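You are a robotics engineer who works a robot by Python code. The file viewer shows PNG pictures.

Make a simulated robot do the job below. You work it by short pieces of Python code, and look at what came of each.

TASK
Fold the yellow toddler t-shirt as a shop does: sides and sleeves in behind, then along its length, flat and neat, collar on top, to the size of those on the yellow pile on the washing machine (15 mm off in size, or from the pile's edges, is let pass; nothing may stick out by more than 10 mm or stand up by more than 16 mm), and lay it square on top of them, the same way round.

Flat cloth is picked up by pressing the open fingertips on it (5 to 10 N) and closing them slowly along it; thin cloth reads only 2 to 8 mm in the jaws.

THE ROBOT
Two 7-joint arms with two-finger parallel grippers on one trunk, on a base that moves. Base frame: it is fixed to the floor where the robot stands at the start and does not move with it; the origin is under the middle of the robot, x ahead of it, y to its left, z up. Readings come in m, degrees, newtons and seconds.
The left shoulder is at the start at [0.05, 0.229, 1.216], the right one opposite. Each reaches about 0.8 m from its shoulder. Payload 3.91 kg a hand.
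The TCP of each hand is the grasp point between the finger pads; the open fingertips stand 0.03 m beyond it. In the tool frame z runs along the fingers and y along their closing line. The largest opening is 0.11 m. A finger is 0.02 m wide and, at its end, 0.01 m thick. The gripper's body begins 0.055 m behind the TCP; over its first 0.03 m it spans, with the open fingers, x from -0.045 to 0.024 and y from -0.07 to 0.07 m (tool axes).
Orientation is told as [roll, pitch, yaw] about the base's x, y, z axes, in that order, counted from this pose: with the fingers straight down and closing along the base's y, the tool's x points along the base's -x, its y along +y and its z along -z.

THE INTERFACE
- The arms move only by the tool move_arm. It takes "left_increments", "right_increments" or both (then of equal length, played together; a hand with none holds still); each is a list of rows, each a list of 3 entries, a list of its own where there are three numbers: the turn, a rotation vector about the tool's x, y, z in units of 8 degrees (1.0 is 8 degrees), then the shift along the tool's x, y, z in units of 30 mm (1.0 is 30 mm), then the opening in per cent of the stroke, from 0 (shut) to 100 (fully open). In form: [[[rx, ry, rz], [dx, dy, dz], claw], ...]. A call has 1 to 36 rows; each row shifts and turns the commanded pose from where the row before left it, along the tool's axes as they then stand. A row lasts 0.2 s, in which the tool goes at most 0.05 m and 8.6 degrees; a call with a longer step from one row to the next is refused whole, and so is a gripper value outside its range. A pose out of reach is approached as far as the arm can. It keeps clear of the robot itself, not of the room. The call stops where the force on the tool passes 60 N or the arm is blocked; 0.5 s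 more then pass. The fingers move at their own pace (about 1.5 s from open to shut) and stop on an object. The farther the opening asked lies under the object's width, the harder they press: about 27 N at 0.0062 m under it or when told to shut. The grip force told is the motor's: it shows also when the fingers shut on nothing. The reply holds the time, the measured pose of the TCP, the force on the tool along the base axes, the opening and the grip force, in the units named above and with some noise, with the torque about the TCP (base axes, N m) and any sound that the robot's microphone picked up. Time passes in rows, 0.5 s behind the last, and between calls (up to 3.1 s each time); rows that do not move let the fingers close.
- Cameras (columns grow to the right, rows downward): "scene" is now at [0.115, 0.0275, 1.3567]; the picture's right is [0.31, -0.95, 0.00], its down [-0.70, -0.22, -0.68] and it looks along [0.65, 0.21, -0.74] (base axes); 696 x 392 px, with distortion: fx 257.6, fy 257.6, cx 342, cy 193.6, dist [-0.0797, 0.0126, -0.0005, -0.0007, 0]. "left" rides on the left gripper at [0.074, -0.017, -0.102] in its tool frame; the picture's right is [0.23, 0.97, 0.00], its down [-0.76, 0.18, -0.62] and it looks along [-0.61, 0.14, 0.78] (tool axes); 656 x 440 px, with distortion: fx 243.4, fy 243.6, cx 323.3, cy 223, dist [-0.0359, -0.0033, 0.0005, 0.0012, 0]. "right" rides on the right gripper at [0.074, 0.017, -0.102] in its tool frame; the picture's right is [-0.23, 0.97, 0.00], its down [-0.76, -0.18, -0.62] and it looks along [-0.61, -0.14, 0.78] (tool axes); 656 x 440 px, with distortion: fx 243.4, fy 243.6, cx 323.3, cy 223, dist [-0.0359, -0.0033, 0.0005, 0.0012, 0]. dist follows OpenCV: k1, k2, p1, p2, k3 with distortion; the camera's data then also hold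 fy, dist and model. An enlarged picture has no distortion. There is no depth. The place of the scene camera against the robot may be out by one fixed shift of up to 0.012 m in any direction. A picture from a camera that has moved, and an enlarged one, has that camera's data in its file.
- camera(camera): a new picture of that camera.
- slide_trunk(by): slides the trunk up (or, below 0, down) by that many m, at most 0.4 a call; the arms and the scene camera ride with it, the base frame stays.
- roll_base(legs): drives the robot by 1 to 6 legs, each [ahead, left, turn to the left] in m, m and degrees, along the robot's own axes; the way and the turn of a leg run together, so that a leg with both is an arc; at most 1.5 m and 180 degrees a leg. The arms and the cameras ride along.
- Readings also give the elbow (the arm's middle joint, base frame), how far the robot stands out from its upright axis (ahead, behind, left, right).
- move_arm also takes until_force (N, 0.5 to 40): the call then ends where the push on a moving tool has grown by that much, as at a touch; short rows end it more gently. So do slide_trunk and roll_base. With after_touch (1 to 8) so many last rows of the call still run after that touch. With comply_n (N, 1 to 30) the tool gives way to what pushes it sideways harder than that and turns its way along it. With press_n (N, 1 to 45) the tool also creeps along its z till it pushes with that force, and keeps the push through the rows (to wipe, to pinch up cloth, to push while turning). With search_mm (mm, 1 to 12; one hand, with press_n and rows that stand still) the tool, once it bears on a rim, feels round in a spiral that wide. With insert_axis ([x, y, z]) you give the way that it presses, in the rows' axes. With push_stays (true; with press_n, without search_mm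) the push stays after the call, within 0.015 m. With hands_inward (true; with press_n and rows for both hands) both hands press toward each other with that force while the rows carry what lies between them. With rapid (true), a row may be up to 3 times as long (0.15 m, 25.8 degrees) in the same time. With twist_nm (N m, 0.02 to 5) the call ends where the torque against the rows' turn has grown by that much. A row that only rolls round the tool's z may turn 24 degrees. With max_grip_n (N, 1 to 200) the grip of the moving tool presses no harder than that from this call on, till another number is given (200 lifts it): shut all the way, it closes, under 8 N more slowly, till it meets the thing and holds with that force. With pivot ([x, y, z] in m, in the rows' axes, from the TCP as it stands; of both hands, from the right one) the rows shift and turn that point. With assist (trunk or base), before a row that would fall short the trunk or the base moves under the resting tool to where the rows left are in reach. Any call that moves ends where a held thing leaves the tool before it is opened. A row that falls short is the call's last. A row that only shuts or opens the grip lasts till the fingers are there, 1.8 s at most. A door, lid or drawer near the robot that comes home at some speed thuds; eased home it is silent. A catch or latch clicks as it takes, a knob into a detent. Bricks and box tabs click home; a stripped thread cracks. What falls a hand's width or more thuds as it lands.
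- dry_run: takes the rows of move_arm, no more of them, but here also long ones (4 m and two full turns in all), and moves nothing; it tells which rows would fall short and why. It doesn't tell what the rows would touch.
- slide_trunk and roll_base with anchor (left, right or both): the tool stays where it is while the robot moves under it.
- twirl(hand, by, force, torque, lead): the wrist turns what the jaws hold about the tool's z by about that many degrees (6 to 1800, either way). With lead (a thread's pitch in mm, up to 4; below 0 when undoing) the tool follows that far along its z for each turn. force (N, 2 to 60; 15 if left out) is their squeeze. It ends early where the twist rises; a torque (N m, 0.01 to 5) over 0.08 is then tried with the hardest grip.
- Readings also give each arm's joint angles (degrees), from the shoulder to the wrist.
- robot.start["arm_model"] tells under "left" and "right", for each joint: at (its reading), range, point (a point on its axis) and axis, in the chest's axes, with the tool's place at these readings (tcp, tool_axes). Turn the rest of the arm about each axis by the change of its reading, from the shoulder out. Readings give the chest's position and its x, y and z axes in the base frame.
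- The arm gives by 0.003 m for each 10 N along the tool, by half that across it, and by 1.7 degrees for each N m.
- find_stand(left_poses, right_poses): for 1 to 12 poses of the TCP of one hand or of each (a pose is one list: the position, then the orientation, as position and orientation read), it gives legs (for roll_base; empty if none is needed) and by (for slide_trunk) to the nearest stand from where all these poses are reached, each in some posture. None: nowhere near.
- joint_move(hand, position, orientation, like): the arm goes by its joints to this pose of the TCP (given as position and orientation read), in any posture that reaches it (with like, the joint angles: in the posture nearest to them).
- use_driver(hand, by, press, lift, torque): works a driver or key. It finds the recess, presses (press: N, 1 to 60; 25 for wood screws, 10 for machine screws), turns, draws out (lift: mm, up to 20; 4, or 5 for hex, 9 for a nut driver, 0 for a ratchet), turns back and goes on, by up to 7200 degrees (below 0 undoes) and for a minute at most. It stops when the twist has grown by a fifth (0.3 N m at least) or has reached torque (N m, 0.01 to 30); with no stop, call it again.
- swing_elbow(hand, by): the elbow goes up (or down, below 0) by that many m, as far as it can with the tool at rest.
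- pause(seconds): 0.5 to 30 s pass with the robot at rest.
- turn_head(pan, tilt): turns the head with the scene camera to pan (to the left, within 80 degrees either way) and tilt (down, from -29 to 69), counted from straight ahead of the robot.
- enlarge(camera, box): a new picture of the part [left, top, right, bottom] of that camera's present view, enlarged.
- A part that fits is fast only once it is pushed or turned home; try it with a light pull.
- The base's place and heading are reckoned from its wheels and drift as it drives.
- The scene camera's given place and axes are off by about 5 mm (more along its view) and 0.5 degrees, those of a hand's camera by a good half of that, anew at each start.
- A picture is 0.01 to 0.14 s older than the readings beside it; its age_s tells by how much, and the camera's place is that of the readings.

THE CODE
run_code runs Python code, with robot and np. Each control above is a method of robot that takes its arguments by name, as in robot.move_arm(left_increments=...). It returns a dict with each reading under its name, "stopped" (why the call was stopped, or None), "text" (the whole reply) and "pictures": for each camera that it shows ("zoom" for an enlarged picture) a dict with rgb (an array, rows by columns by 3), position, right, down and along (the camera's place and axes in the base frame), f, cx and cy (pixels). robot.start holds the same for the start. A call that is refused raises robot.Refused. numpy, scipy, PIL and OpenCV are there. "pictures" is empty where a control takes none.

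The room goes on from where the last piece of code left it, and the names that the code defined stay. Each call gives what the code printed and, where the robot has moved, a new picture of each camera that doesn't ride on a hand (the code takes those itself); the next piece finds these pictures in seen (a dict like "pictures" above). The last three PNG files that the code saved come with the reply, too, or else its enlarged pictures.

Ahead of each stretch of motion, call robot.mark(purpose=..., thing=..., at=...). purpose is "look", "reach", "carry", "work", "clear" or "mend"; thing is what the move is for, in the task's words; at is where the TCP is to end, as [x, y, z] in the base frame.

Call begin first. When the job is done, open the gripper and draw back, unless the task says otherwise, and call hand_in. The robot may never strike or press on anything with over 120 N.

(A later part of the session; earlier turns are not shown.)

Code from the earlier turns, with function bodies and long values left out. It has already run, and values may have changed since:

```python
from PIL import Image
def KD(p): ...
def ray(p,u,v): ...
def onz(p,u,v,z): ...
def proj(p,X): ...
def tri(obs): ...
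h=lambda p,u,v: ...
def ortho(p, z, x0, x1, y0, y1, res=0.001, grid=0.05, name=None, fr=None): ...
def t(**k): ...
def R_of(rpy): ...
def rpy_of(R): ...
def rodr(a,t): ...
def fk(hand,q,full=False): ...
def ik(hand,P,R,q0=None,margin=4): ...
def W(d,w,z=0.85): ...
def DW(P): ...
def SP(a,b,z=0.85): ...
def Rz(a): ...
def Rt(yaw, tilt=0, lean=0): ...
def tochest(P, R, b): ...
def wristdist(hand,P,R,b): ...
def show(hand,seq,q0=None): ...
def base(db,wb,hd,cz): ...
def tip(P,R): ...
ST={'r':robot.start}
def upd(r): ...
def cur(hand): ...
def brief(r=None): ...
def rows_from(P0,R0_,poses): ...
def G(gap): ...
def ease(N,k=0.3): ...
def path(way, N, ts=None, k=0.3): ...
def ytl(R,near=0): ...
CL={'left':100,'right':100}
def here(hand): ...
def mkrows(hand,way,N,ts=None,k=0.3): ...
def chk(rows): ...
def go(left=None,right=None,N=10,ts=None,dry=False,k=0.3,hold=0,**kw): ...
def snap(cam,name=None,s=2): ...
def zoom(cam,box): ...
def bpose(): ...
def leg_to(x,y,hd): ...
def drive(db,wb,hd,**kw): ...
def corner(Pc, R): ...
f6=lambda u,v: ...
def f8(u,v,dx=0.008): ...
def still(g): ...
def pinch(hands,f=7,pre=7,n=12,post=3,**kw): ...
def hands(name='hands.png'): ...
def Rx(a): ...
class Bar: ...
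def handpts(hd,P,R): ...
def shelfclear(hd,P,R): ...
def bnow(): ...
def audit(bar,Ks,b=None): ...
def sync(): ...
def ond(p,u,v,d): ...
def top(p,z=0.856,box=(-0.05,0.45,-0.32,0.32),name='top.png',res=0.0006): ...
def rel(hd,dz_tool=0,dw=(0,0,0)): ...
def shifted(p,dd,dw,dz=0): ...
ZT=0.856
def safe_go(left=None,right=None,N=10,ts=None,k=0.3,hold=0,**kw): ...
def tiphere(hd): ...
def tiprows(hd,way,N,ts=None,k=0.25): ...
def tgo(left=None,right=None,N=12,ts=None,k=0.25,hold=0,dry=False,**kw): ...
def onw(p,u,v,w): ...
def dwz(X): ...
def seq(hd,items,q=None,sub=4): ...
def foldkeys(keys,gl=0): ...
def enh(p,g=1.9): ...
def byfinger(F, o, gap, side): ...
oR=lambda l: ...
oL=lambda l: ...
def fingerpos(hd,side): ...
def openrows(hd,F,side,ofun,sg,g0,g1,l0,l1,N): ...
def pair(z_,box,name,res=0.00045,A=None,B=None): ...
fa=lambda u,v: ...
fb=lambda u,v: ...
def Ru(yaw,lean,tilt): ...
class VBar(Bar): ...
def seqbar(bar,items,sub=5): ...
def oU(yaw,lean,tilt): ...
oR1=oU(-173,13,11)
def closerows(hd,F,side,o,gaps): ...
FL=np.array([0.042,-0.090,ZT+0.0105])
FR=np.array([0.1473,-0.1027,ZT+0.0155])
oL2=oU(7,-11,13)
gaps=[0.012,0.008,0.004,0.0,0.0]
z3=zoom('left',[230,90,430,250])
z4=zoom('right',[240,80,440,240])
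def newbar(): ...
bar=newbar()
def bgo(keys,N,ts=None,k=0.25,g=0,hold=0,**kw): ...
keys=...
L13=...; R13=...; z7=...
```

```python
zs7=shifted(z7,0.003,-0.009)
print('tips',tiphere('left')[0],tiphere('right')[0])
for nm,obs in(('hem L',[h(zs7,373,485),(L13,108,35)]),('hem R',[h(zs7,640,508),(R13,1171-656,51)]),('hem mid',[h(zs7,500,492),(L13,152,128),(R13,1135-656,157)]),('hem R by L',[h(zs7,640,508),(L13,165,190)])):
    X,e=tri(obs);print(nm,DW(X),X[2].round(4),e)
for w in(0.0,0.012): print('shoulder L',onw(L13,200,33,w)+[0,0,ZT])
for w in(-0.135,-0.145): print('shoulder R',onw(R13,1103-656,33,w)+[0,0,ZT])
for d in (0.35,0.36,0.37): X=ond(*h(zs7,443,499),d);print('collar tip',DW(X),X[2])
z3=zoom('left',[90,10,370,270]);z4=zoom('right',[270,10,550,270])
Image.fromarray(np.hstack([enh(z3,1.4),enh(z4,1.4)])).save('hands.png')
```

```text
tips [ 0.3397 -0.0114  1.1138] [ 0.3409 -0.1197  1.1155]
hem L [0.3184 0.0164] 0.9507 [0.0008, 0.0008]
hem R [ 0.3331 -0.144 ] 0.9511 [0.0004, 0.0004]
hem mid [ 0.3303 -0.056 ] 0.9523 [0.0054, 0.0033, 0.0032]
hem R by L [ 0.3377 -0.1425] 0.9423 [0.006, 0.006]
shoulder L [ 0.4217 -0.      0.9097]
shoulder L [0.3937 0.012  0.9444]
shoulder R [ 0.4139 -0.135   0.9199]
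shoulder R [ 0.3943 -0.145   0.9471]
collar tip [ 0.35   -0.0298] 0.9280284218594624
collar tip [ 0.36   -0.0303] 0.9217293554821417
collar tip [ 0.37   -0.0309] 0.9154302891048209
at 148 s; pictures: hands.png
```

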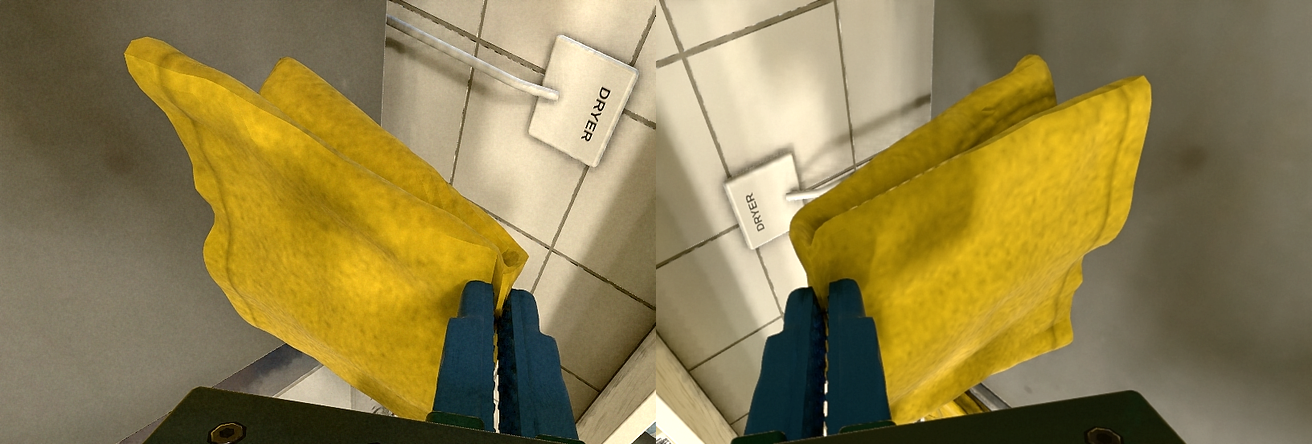

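```python
robot.mark(purpose='carry',thing='yellow toddler t-shirt',at=W(0.28,0.43,1.13).tolist())
r=drive(-0.410,0.515,-5);sync()
L14,R14=hands()
S14=snap('scene');z7=zoom('scene',[250,40,620,330]);Image.fromarray(enh(z7,1.2)).resize((1392,780),Image.LANCZOS).save('z.png')
top(z7,z=0.852,box=(-0.12,0.65,0.1,0.95),name='top.png',res=0.0008);
```

```text
leg [-0.07982515655936002, 0.5106327240887042, -1.4000000000000004]
t 152.7 stopped None base [-0.0326, 0.476, 8.0] chest z 1.1647
  left [0.6371 0.6135 1.1279] dw [0.2719 0.4837] rpy [61.5, -7.4, -86.1] F [-0.1, -0.2, 0.1] gap 0.0048 gf 27.1 q [106.9, 18.5, -105.6, 79.4, 48.7, -51.6, -6.6]
  right [0.6642 0.4956 1.1308] dw [0.2718 0.3628] rpy [-59.6, -5.1, 115.0] F [0.8, -1.1, 1.5] gap 0.0042 gf 16.6 q [117.0, 21.9, -122.3, 77.8, -110.5, 28.3, 155.8]
base dw [-0.4116  0.5004] hd -5.0 [0.72, 0.3, 0.38, 0.4]
at 154 s; pictures: scene, hands.png, z.png, top.png
```

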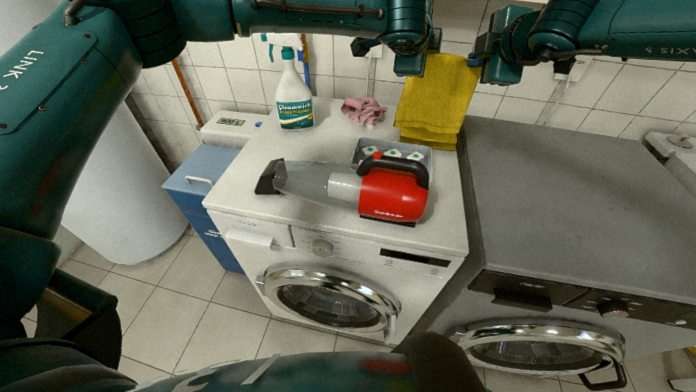

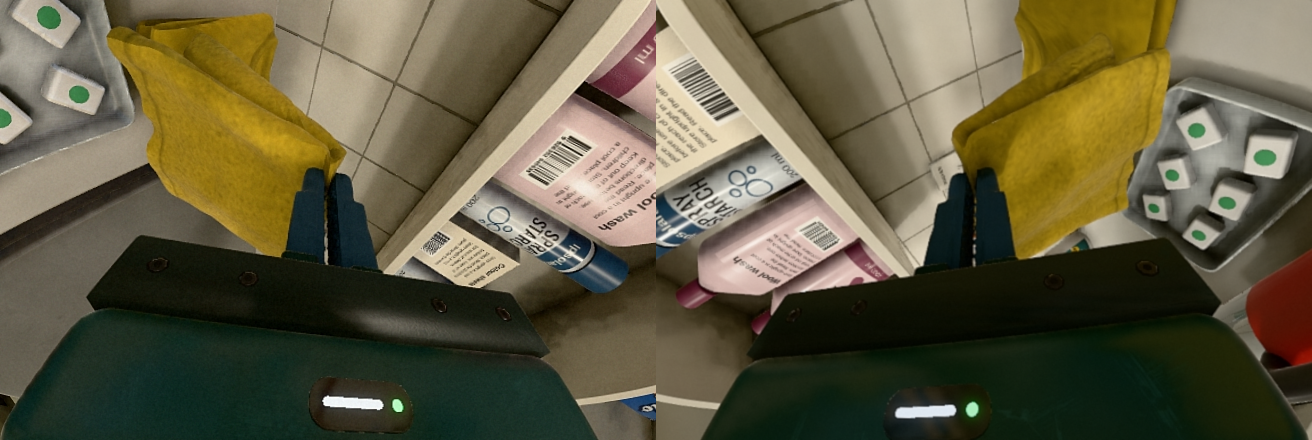

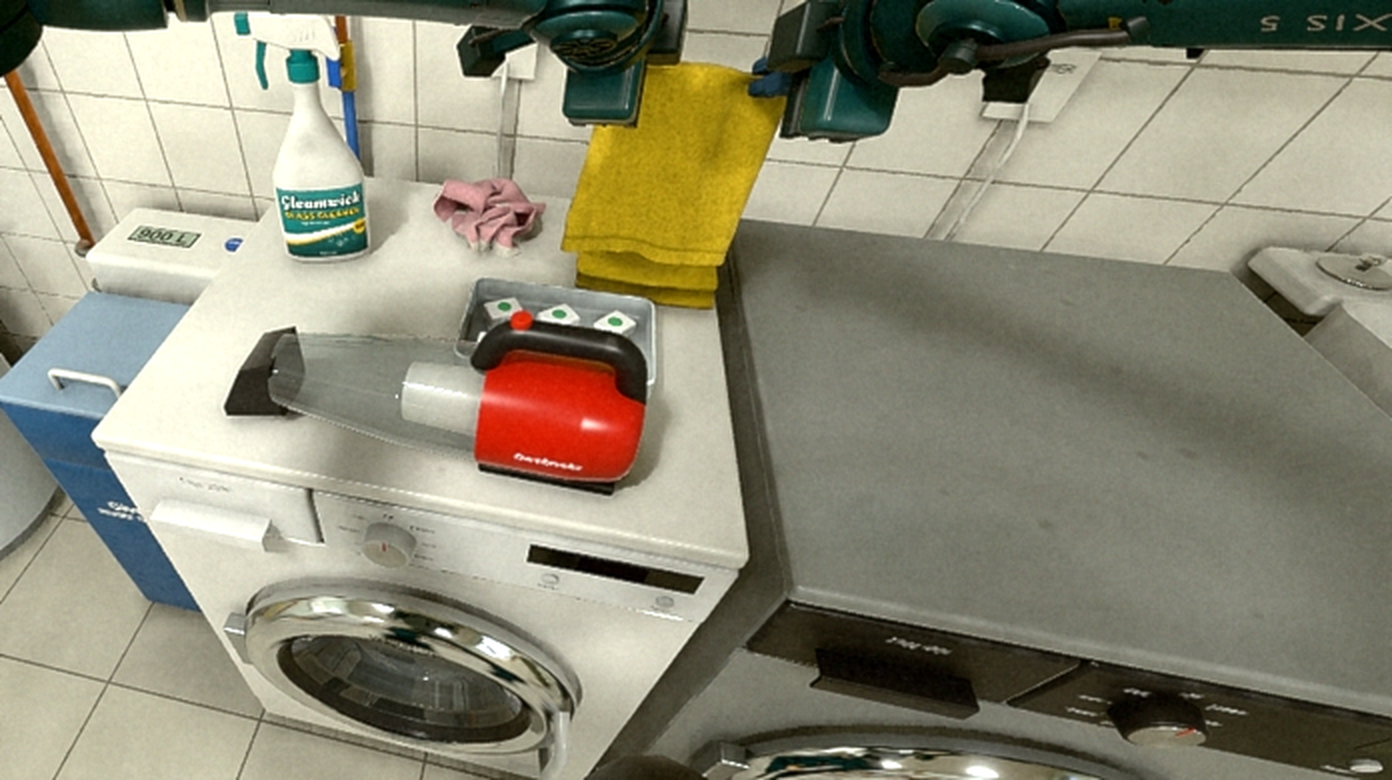

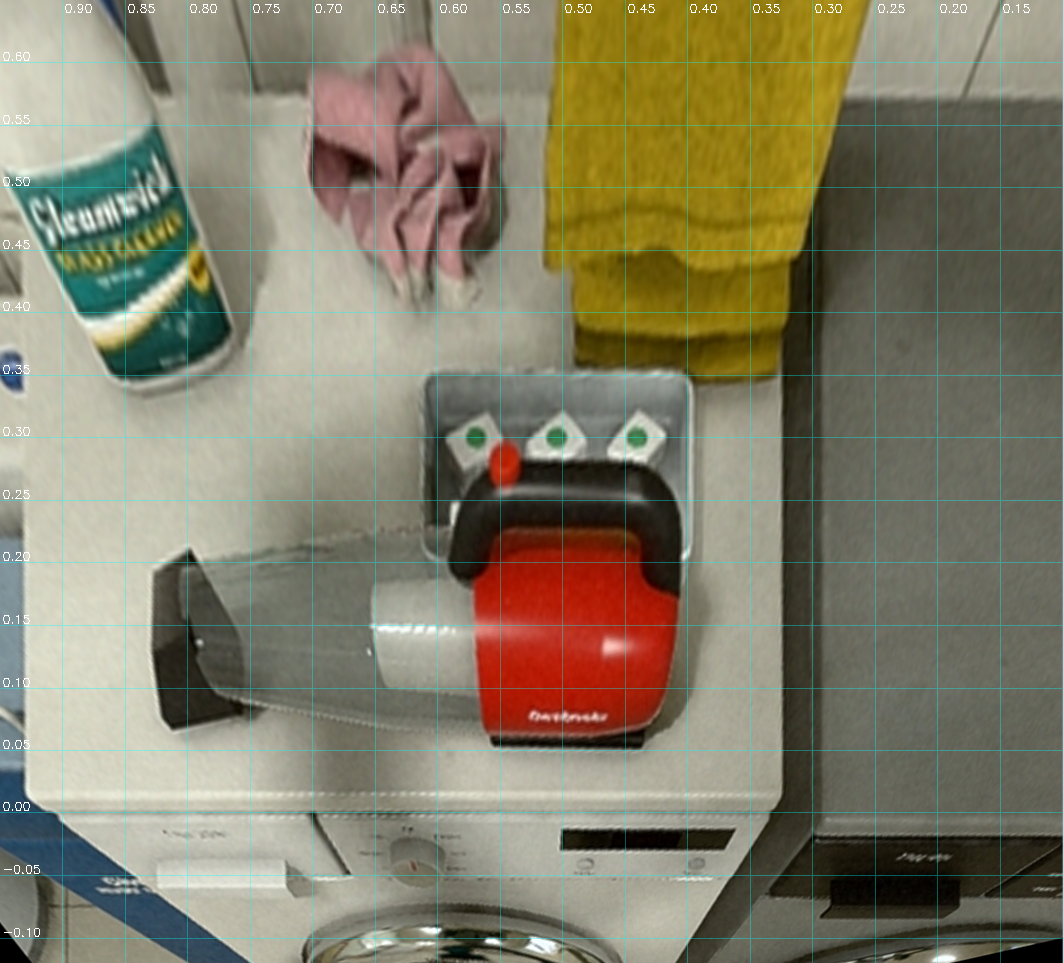

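```python
robot.mark(purpose='carry',thing='yellow toddler t-shirt',at=W(0.33,0.42,1.13).tolist())
r=drive(-0.355,0.503,-5);sync()
L14,R14=hands()
z3=zoom('left',[60,0,360,200]);z4=zoom('right',[280,0,580,200])
Image.fromarray(np.hstack([enh(z3,1.4),enh(z4,1.4)])).save('hands2.png')
z7=zoom('scene',[370,60,500,190]);Image.fromarray(enh(z7,1.2)).resize((1392,780),Image.LANCZOS).save('z.png')
```

```text
leg [0.05613984880180292, 0.007510452658719481, 0.0]
t 156.8 stopped stopped in leg 1: the robot was blocked (base on something outside, ahead, 0.40 m up); the commanded pose is now the measured one base [0.011, 0.4923, 7.8] chest z 1.1647
  left [0.6769 0.6256 1.1274] dw [0.3134 0.4866] rpy [61.5, -7.4, -86.1] F [0.0, -0.1, 0.0] gap 0.0048 gf 27.2 q [106.8, 18.5, -105.6, 79.4, 48.7, -51.6, -6.6]
  right [0.7037 0.5076 1.1302] dw [0.313  0.3656] rpy [-59.6, -5.1, 115.0] F [0.3, -1.1, 1.7] gap 0.0042 gf 17.1 q [116.9, 21.9, -122.4, 77.8, -110.5, 28.3, 155.7]
base dw [-0.3654  0.5065] hd -5.2 [0.72, 0.3, 0.38, 0.4]
at 159 s; pictures: scene, hands.png, hands2.png, z.png
```

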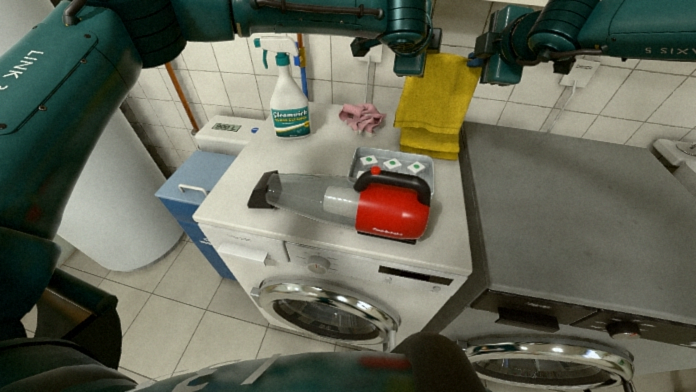

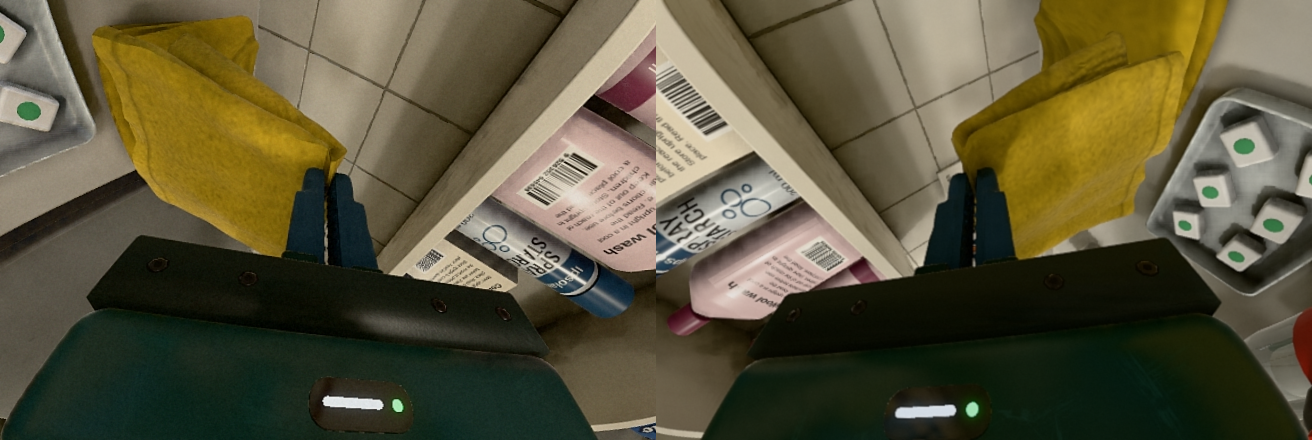

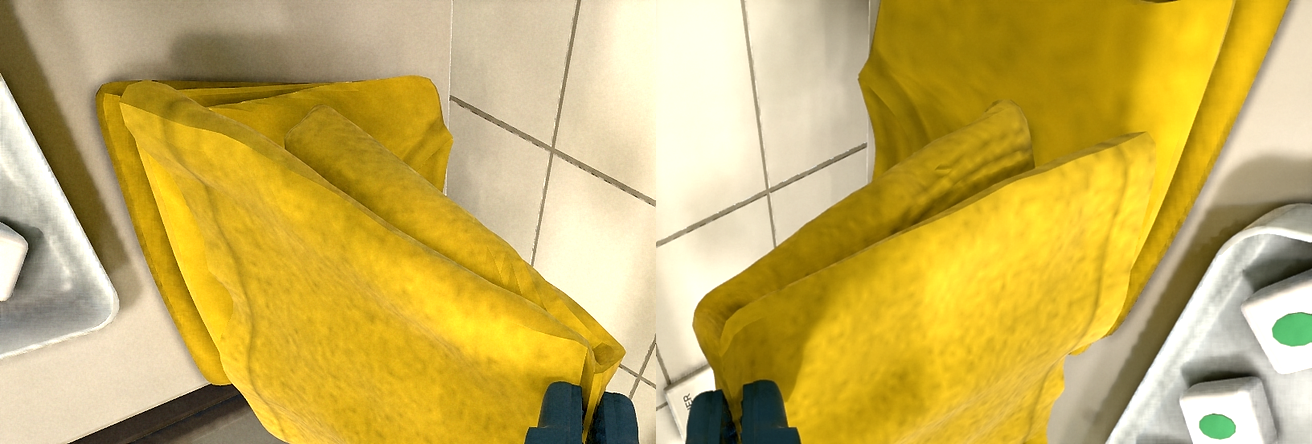

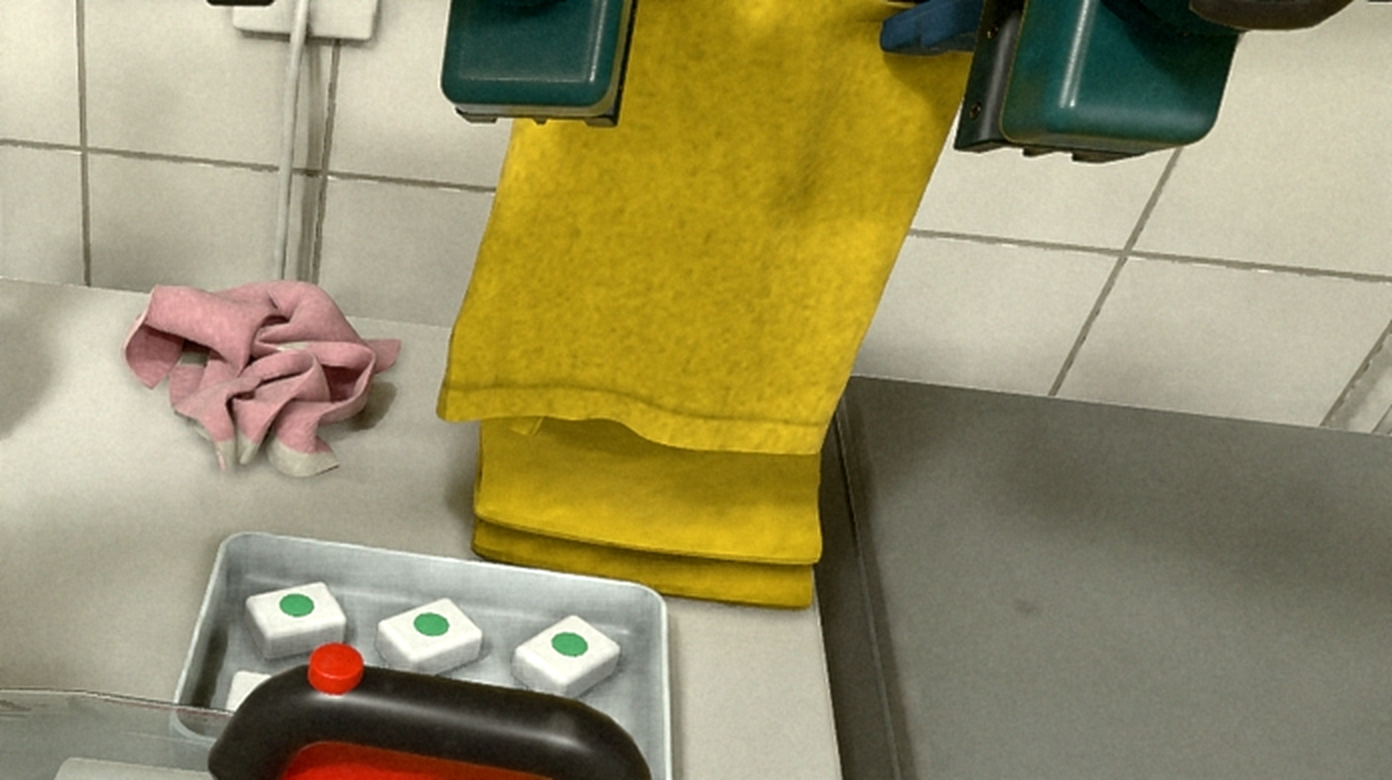

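```python
pair(0.885,(0.28,0.62,0.28,0.56),'top.png',res=0.0004,A=L14,B=R14)
top(z7,z=0.88,box=(0.28,0.62,0.28,0.56),name='top2.png',res=0.0004);
print(tiphere('left')[0],tiphere('right')[0]);print(DW(L14['position']),L14['position'][2],DW(R14['position']),R14['position'][2])
bar=newbar();print(bar.k,bar.len)
```

```text
[0.3391 0.4806 1.1132] [0.338  0.3723 1.1151]
[0.2267 0.5782] 1.152 [0.2342 0.2707] 1.1613
[ 0.3386  0.4264  1.1141 89.3955  0.      0.    ] 0.10833655491991227
at 159 s; pictures: top.png, top2.png
```

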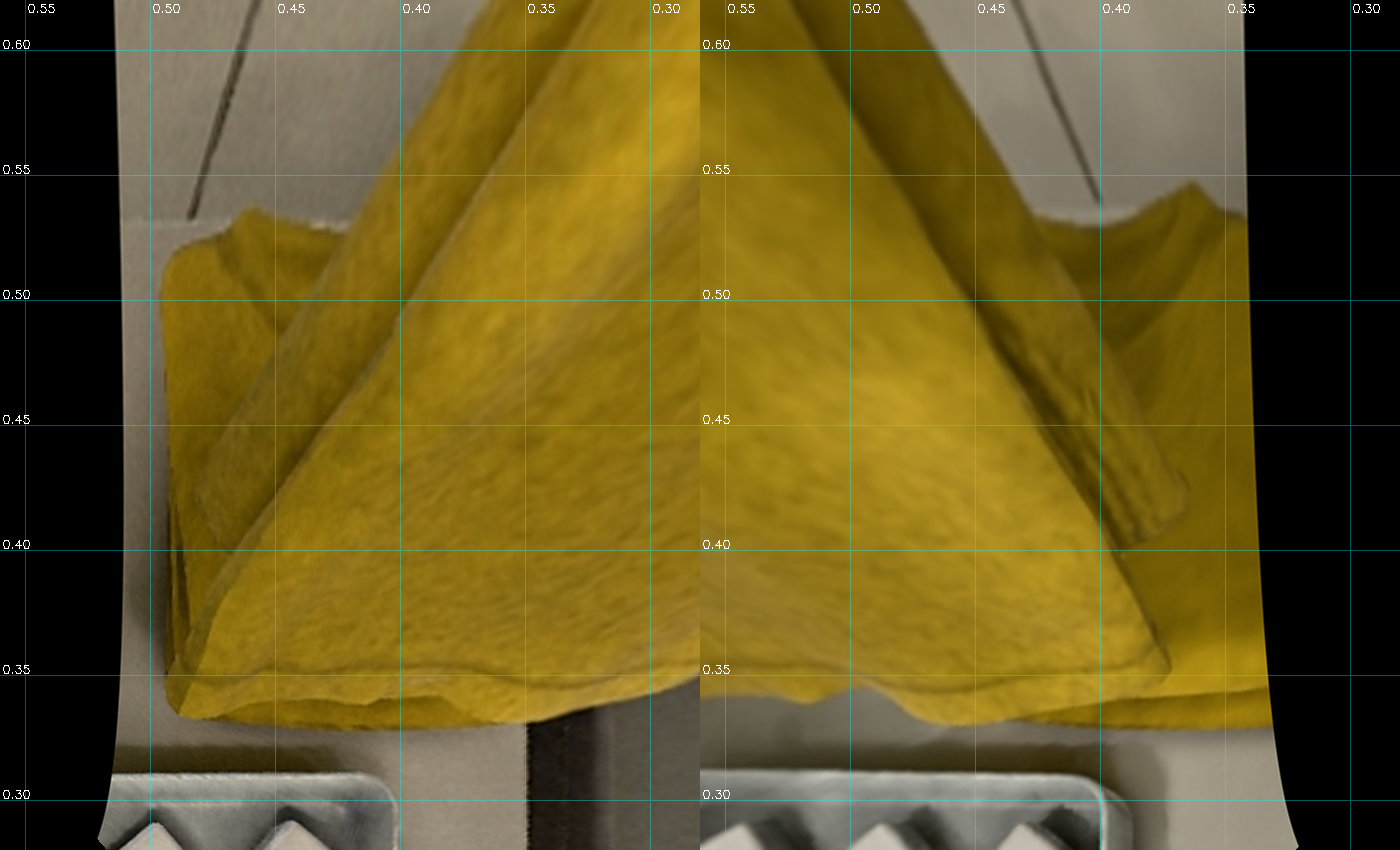

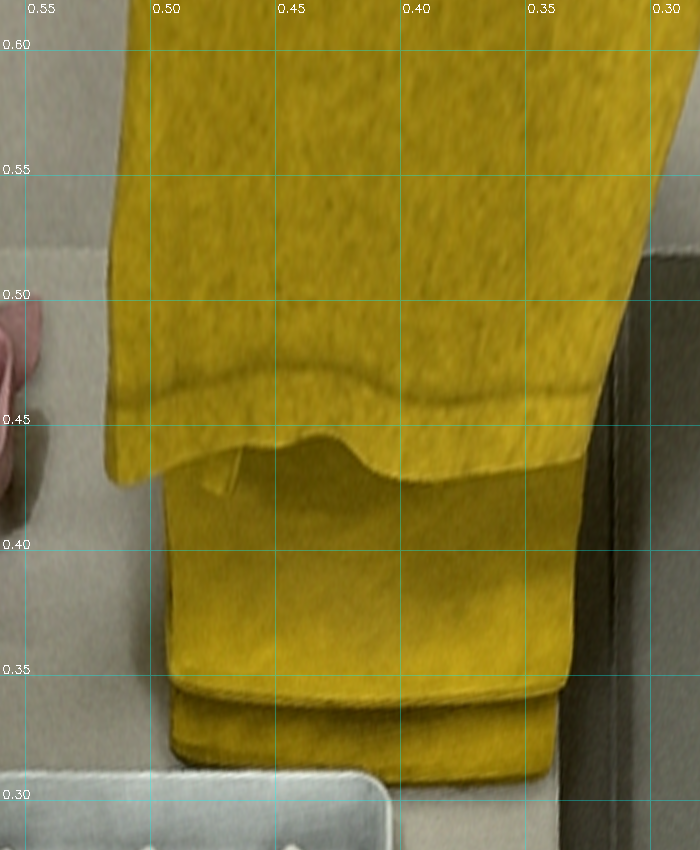

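```python
print(bnow(),DW(bnow()))
for ln in(-26,-32,-38):
  for psi in(90,):
    for zt in(1.10,1.06,1.03,1.0):
      lo,hi=0.4,0.6
      for _ in range(12):
        mid=(lo+hi)/2;k=(mid,0.412,zt,psi,ln,0)
        if max(wristdist(x,*bar.pose(x,k),bnow()) for x in('left','right'))<0.607: lo=mid
        else: hi=mid
      k=(lo,0.412,zt,psi,ln,0)
      print(ln,zt,round(lo,3),[round(float(wristdist(x,*bar.pose(x,k),bnow())),3) for x in('left','right')],'lean',np.degrees(np.arccos(-bar.pose('left',k)[1][2,2])).round(0),np.round(shelfclear('left',*bar.pose('left',k)),3))
for d in(0.47,0.478,0.484):
    K=bar.keys([(d,0.412,1.10,90,-30,0)],12);print(d,robot.dry_run(**bar.rows(K))['text'])
```

```text
(0.0088, 0.4883, np.float64(7.8), 1.1647) [-0.3685  0.5031]
-26 1.1 0.478 [0.605, 0.607] lean 87.0 [0.038 1.032]
-26 1.06 0.474 [0.606, 0.607] lean 87.0 [0.078 0.992]
-26 1.03 0.469 [0.606, 0.607] lean 87.0 [0.105 0.962]
-26 1.0 0.462 [0.607, 0.607] lean 87.0 [0.135 0.932]
-32 1.1 0.477 [0.606, 0.607] lean 93.0 [0.047 1.021]
-32 1.06 0.471 [0.607, 0.607] lean 93.0 [0.087 0.981]
-32 1.03 0.464 [0.607, 0.606] lean 93.0 [0.117 0.951]
-32 1.0 0.455 [0.607, 0.605] lean 93.0 [0.147 0.921]
-38 1.1 0.472 [0.607, 0.606] lean 99.0 [0.057 1.007]
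-38 1.06 0.463 [0.607, 0.605] lean 99.0 [0.097 0.967]
-38 1.03 0.455 [0.607, 0.604] lean 99.0 [0.127 0.937]
-38 1.0 0.445 [0.607, 0.603] lean 99.0 [0.157 0.907]
0.47 every row is in reach
0.478 every row is in reach
0.484 every row is in reach
at 159 s; pictures: scene
```

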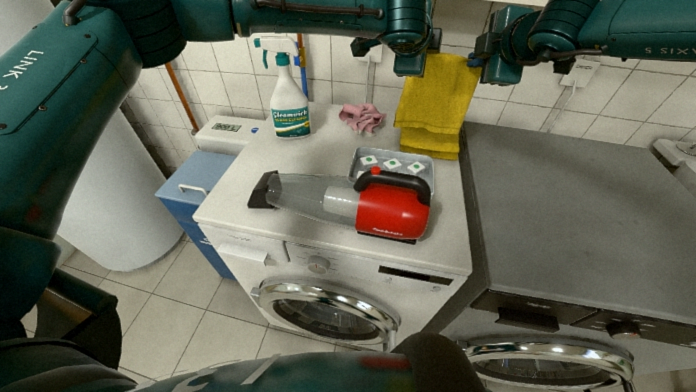

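```python
robot.mark(purpose='carry',thing='yellow toddler t-shirt',at=W(0.447,0.412,1.10).tolist())
if bgo([(0.477,0.412,1.102,90,-27,0)],12,hold=2):
    L15,R15=hands()
    z3=zoom('left',[40,0,360,260]);z4=zoom('right',[280,0,600,260])
    Image.fromarray(np.hstack([enh(z3,1.3),enh(z4,1.3)])).save('hands2.png')
    z7=zoom('scene',[370,40,500,170]);Image.fromarray(enh(z7,1.2)).resize((1392,780),Image.LANCZOS).save('z.png')
    print(tiphere('left')[0],tiphere('right')[0])
```

```text
t 162.6 stopped None base [0.0108, 0.4927, 7.8] chest z 1.1652
  left [0.8109 0.6419 1.1024] dw [0.4476 0.4723] rpy [88.4, -2.8, -88.0] F [0.1, -0.2, 0.3] gap 0.0046 gf 26.9 q [87.7, -3.9, -105.1, 25.8, -2.8, -24.0, 20.2]
  right [0.8379 0.5233 1.1046] dw [0.4472 0.3507] rpy [-86.1, 1.1, 116.5] F [1.7, -1.9, 1.7] gap 0.0041 gf 16.0 q [83.6, 3.1, -80.7, 23.8, -150.4, 2.5, 138.7]
[0.477  0.4666 1.1016] [0.4764 0.3576 1.1026]
at 163 s; pictures: scene, hands.png, hands2.png, z.png
```

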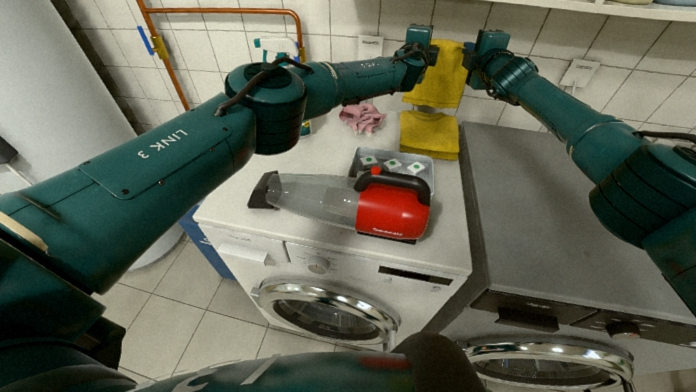

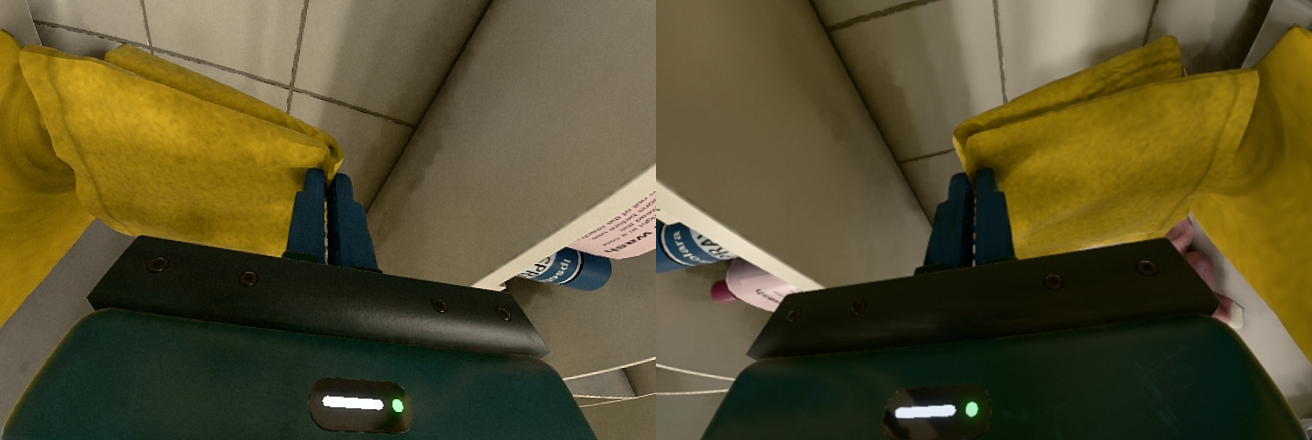

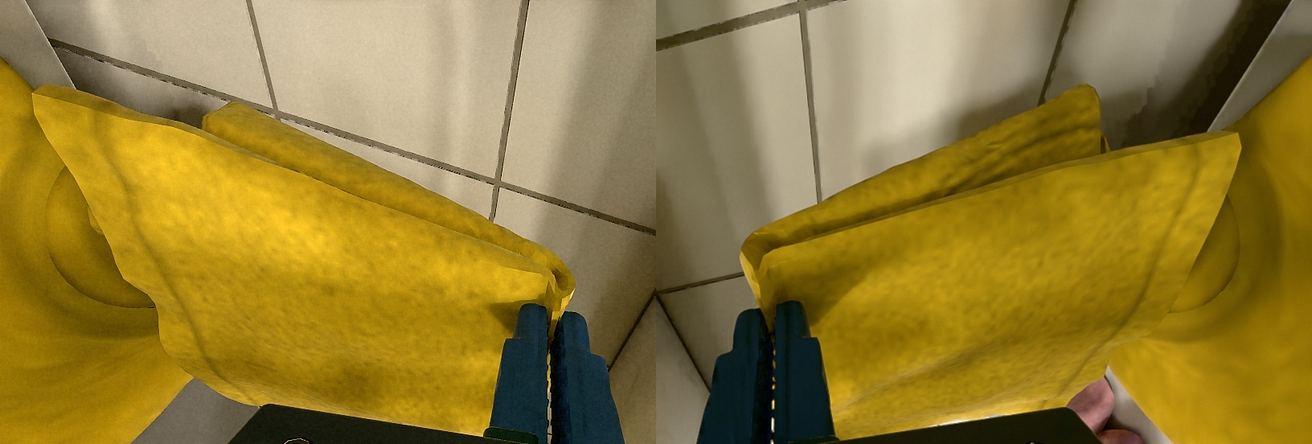

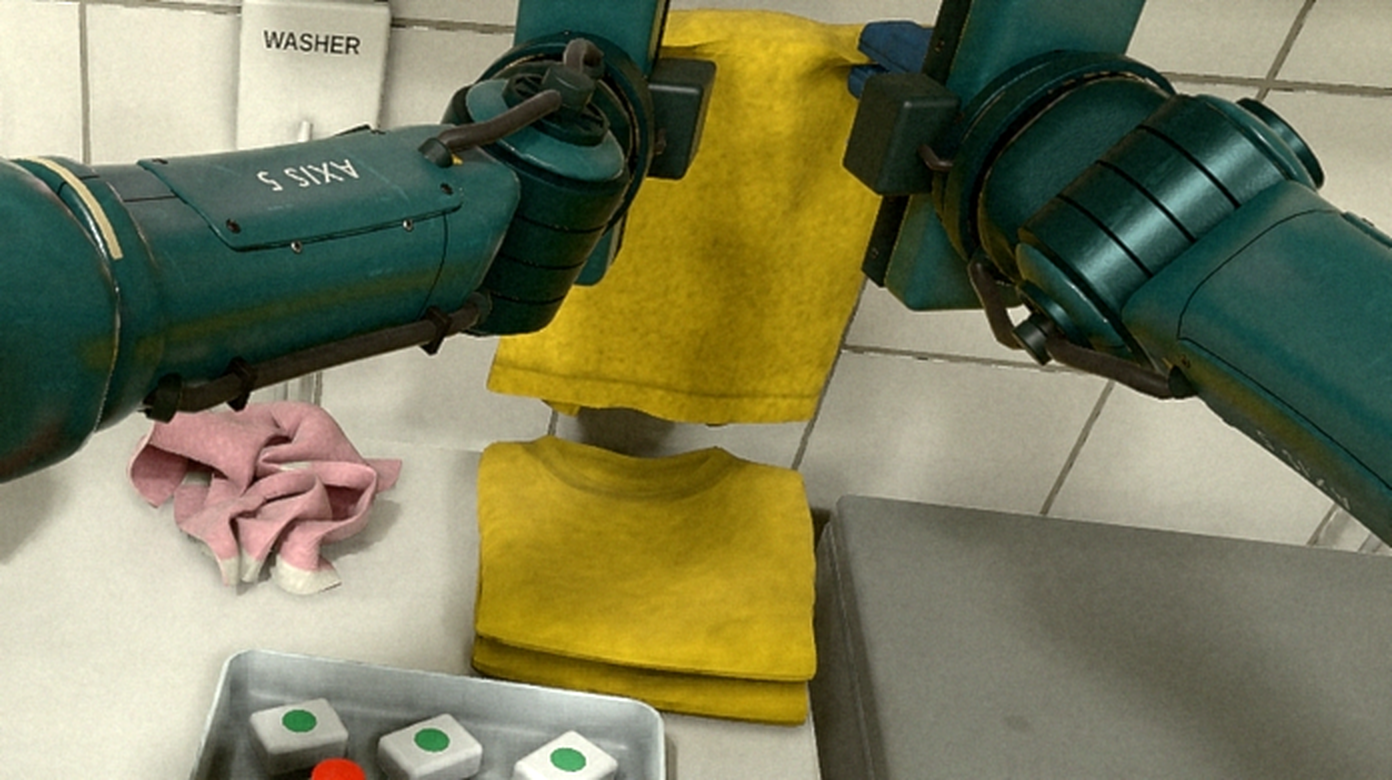

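```python
zs7=shifted(z7,0.003,-0.002)
def T3(nm,obs):
    X,e=tri(obs);print(nm,DW(X),X[2].round(4),e);return X
T3('hem L',[h(zs7,488,388),(z3,33,93)]);T3('hem R',[h(zs7,812,419),(z4,1240-656,133)]);T3('hem mid',[h(zs7,630,408),(z3,158,308),(z4,1168-656,315)])
T3('collar L?',[h(zs7,575,413),(z3,93,225)]);T3('collar R?',[h(zs7,715,425),(z4,1107-656,145)])
for w in(0.485,0.49,0.495): print('shoulder L',onw(z3,228,102,w)+[0,0,ZT])
for w in(0.335,0.34,0.345): print('shoulder R',onw(z4,1092-656,86,w)+[0,0,ZT])
Zpile=zoom('scene',[390,100,470,170]);
print('pile',[DW(onz(*h(zs7,u,v),0.884)).round(3) for u,v in((476,630),(815,675),(482,452),(800,472),(548,436),(718,447),(640,668))])
```

```text
hem L [0.4763 0.5018] 0.9416 [0.0005, 0.0005]
hem R [0.4981 0.3353] 0.93 [0.0025, 0.0025]
hem mid [0.4844 0.4177] 0.926 [0.0132, 0.0043, 0.0111]
collar L? [0.4786 0.4568] 0.9306 [0.0012, 0.0012]
collar R? [0.5841 0.3717] 0.8884 [0.0089, 0.0089]
shoulder L [0.5498 0.485  0.9421]
shoulder L [0.5377 0.49   0.9512]
shoulder L [0.5255 0.495  0.9603]
shoulder R [0.5705 0.335  0.9331]
shoulder R [0.5834 0.34   0.9228]
shoulder R [0.5963 0.345  0.9126]
pile [array([0.346, 0.49 ]), array([0.346, 0.332]), array([0.515, 0.498]), array([0.532, 0.325]), array([0.541, 0.463]), array([0.55 , 0.368]), array([0.333, 0.412])]
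at 163 s; pictures: 272_zoom.png
```

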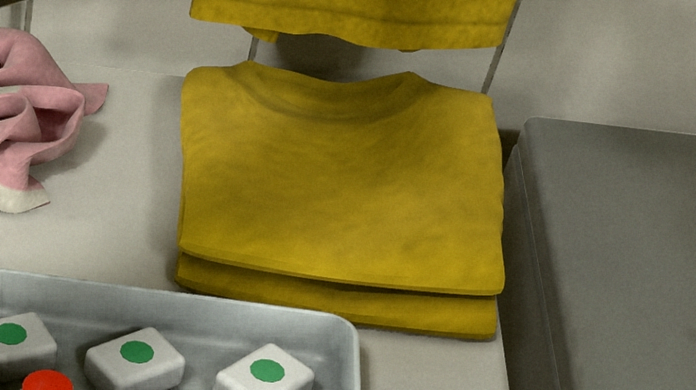

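```python
robot.mark(purpose='carry',thing='yellow toddler t-shirt',at=W(0.335,0.412,0.93).tolist())
if bgo([(0.473,0.412,1.058,90,-25,0),(0.455,0.412,1.036,90,-22,0),(0.425,0.412,1.012,90,-17,0),(0.40,0.412,0.99,90,-11,0)],18):
    L15,R15=hands()
    z7=zoom('scene',[370,60,500,190]);Image.fromarray(enh(z7,1.2)).resize((1392,780),Image.LANCZOS).save('z.png')
    print(tiphere('left')[0],tiphere('right')[0])
```

```text
t 167.4 stopped None base [0.0108, 0.4927, 7.8] chest z 1.1652
  left [0.7368 0.6244 0.9983] dw [0.3715 0.4719] rpy [72.5, -5.6, -86.6] F [-0.2, -0.1, 0.4] gap 0.0045 gf 27.1 q [86.1, 9.3, -106.3, 59.1, 13.3, -41.3, 11.2]
  right [0.7649 0.507  1.0015] dw [0.3725 0.3512] rpy [-70.3, -2.5, 116.4] F [1.1, -1.6, 1.9] gap 0.0036 gf 27.1 q [65.3, 17.1, -60.5, 59.9, -152.5, 29.3, 125.9]
[0.3995 0.4663 0.9893] [0.3998 0.3582 0.9914]
at 167 s; pictures: scene, hands.png, z.png
```

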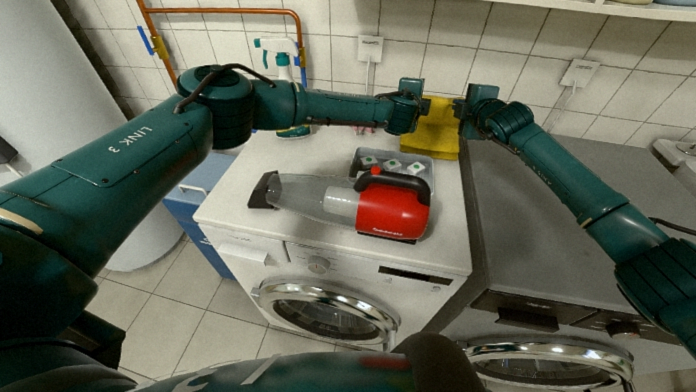

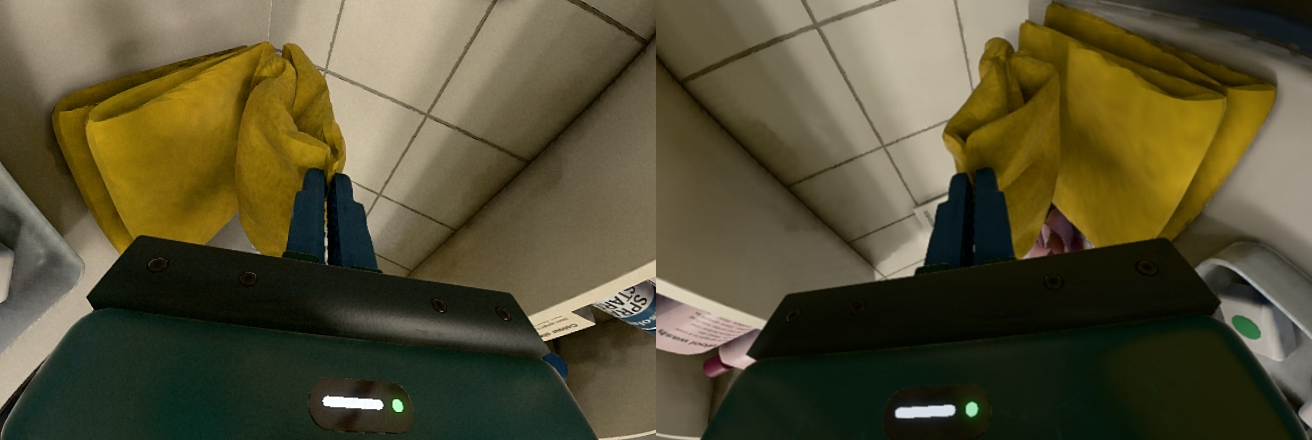

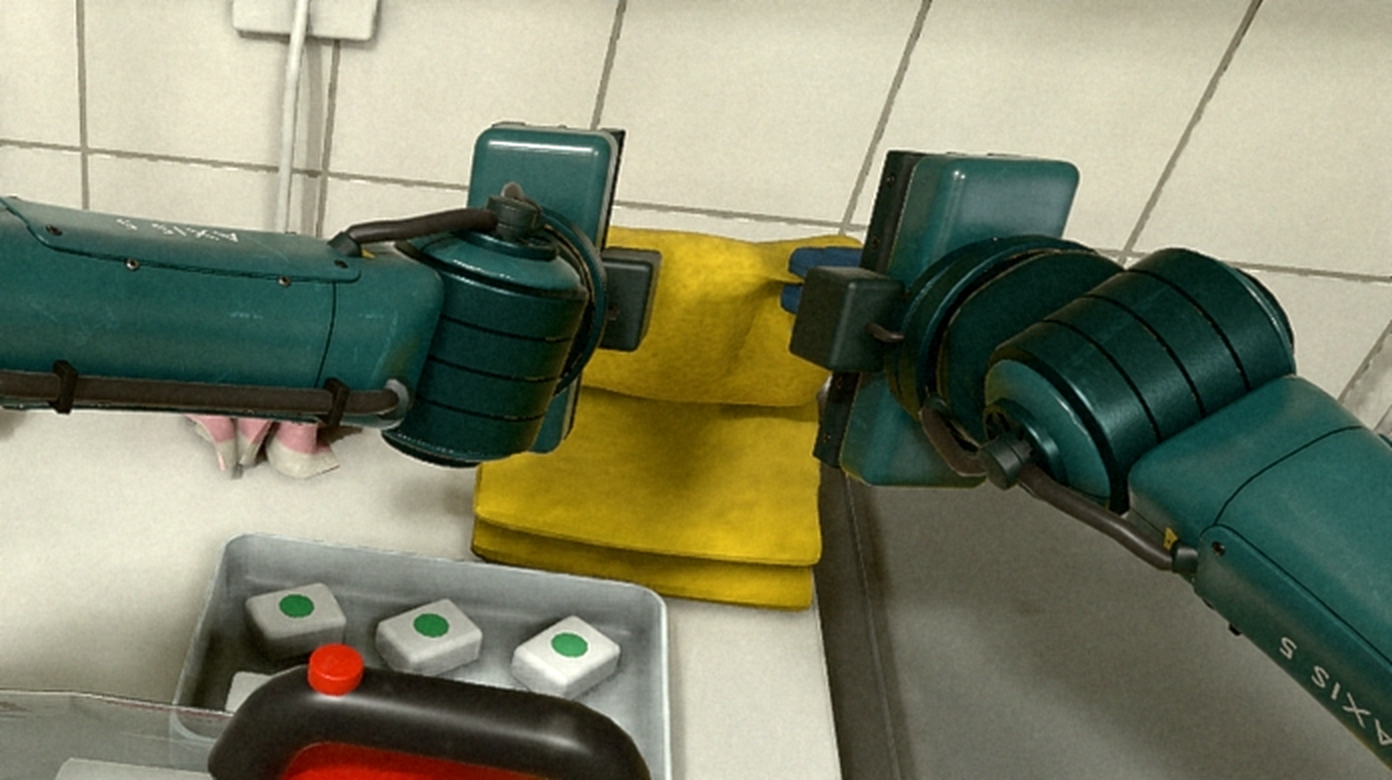

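```python
print(ST['r']['left_elbow'],DW(ST['r']['left_elbow']),ST['r']['right_elbow'],DW(ST['r']['right_elbow']))
z3=zoom('left',[200,25,380,215]);z4=zoom('right',[270,15,440,215])
Image.fromarray(enh(z3,1.4)).resize((1312,880),Image.LANCZOS).save('z.png');Image.fromarray(enh(z4,1.4)).resize((1312,880),Image.LANCZOS).save('z2.png')
```

```text
[0.3269, 0.7962, 1.1381] [0.0107 0.7315] [0.375, 0.2328, 1.0479] [-0.0691  0.1718]
at 167 s; pictures: z.png, z2.png
```

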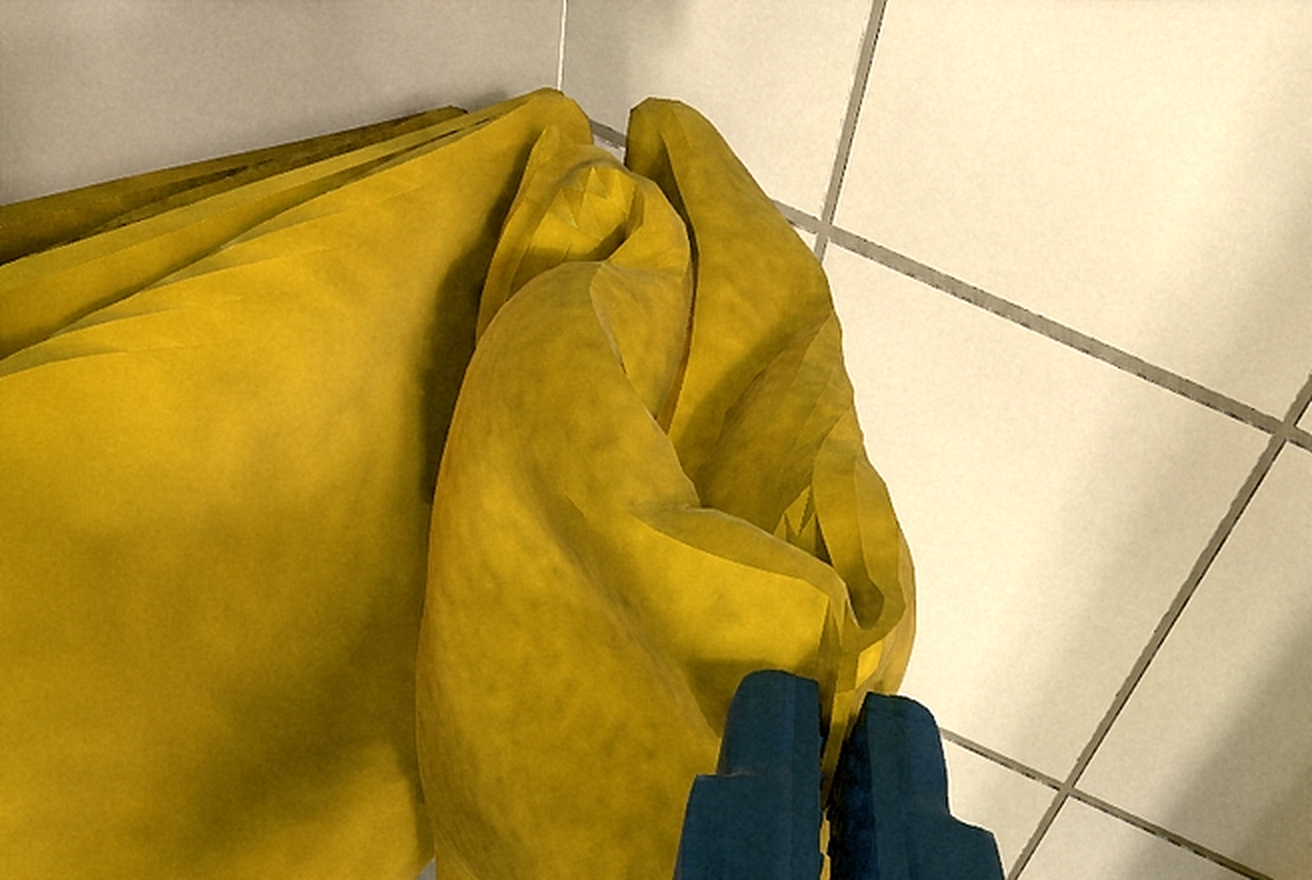

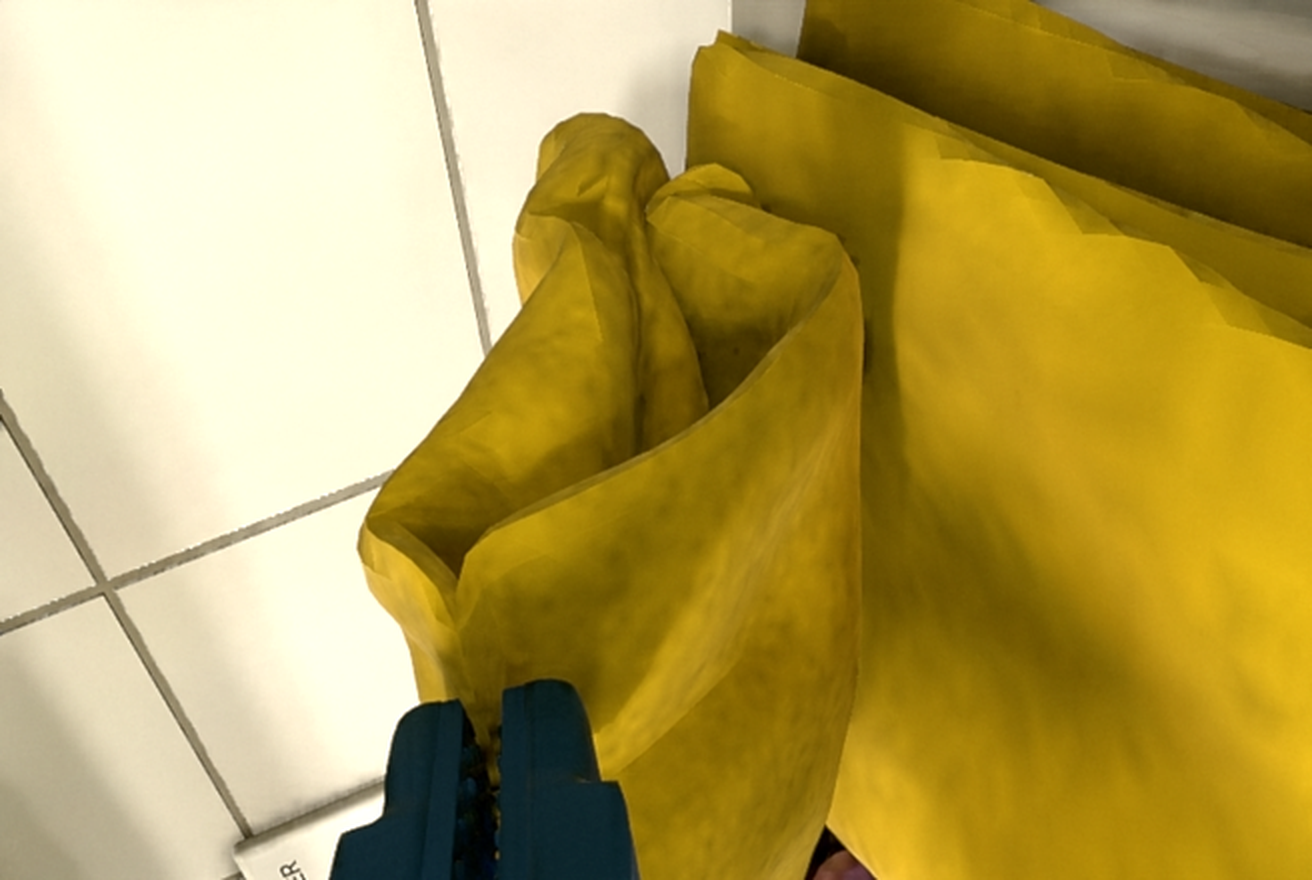

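```python
robot.mark(purpose='carry',thing='yellow toddler t-shirt',at=W(0.31,0.412,0.94).tolist())
if bgo([(0.365,0.412,0.957,90,-1,0),(0.332,0.412,0.924,90,12,0)],12):
    L15,R15=hands()
    z7=zoom('scene',[380,90,480,180]);Image.fromarray(enh(z7,1.2)).resize((1392,780),Image.LANCZOS).save('z.png')
    z3=zoom('left',[200,50,460,260]);z4=zoom('right',[200,40,460,250])
    Image.fromarray(np.hstack([enh(z3,1.4),enh(z4,1.4)])).save('hands2.png')
    print(tiphere('left')[0],tiphere('right')[0],ST['r']['left_elbow'],ST['r']['right_elbow'])
```

```text
t 170.2 stopped None base [0.0108, 0.4927, 7.8] chest z 1.1654
  left [0.6763 0.6103 0.9427] dw [0.3094 0.4718] rpy [49.4, -9.1, -83.7] F [-0.1, 0.0, 0.1] gap 0.0043 gf 26.7 q [88.5, 12.7, -107.4, 68.9, 44.7, -46.0, -4.2]
  right [0.7046 0.4931 0.9455] dw [0.3106 0.3512] rpy [-47.5, -7.8, 114.4] F [0.1, -0.9, 1.5] gap 0.0034 gf 27.5 q [64.3, 21.5, -62.0, 69.0, -134.3, 51.1, 121.5]
[0.3316 0.4661 0.9234] [0.3317 0.3583 0.9254] [0.323, 0.8131, 1.1509] [0.3698, 0.2101, 1.0461]
at 170 s; pictures: scene, hands.png, z.png, hands2.png
```

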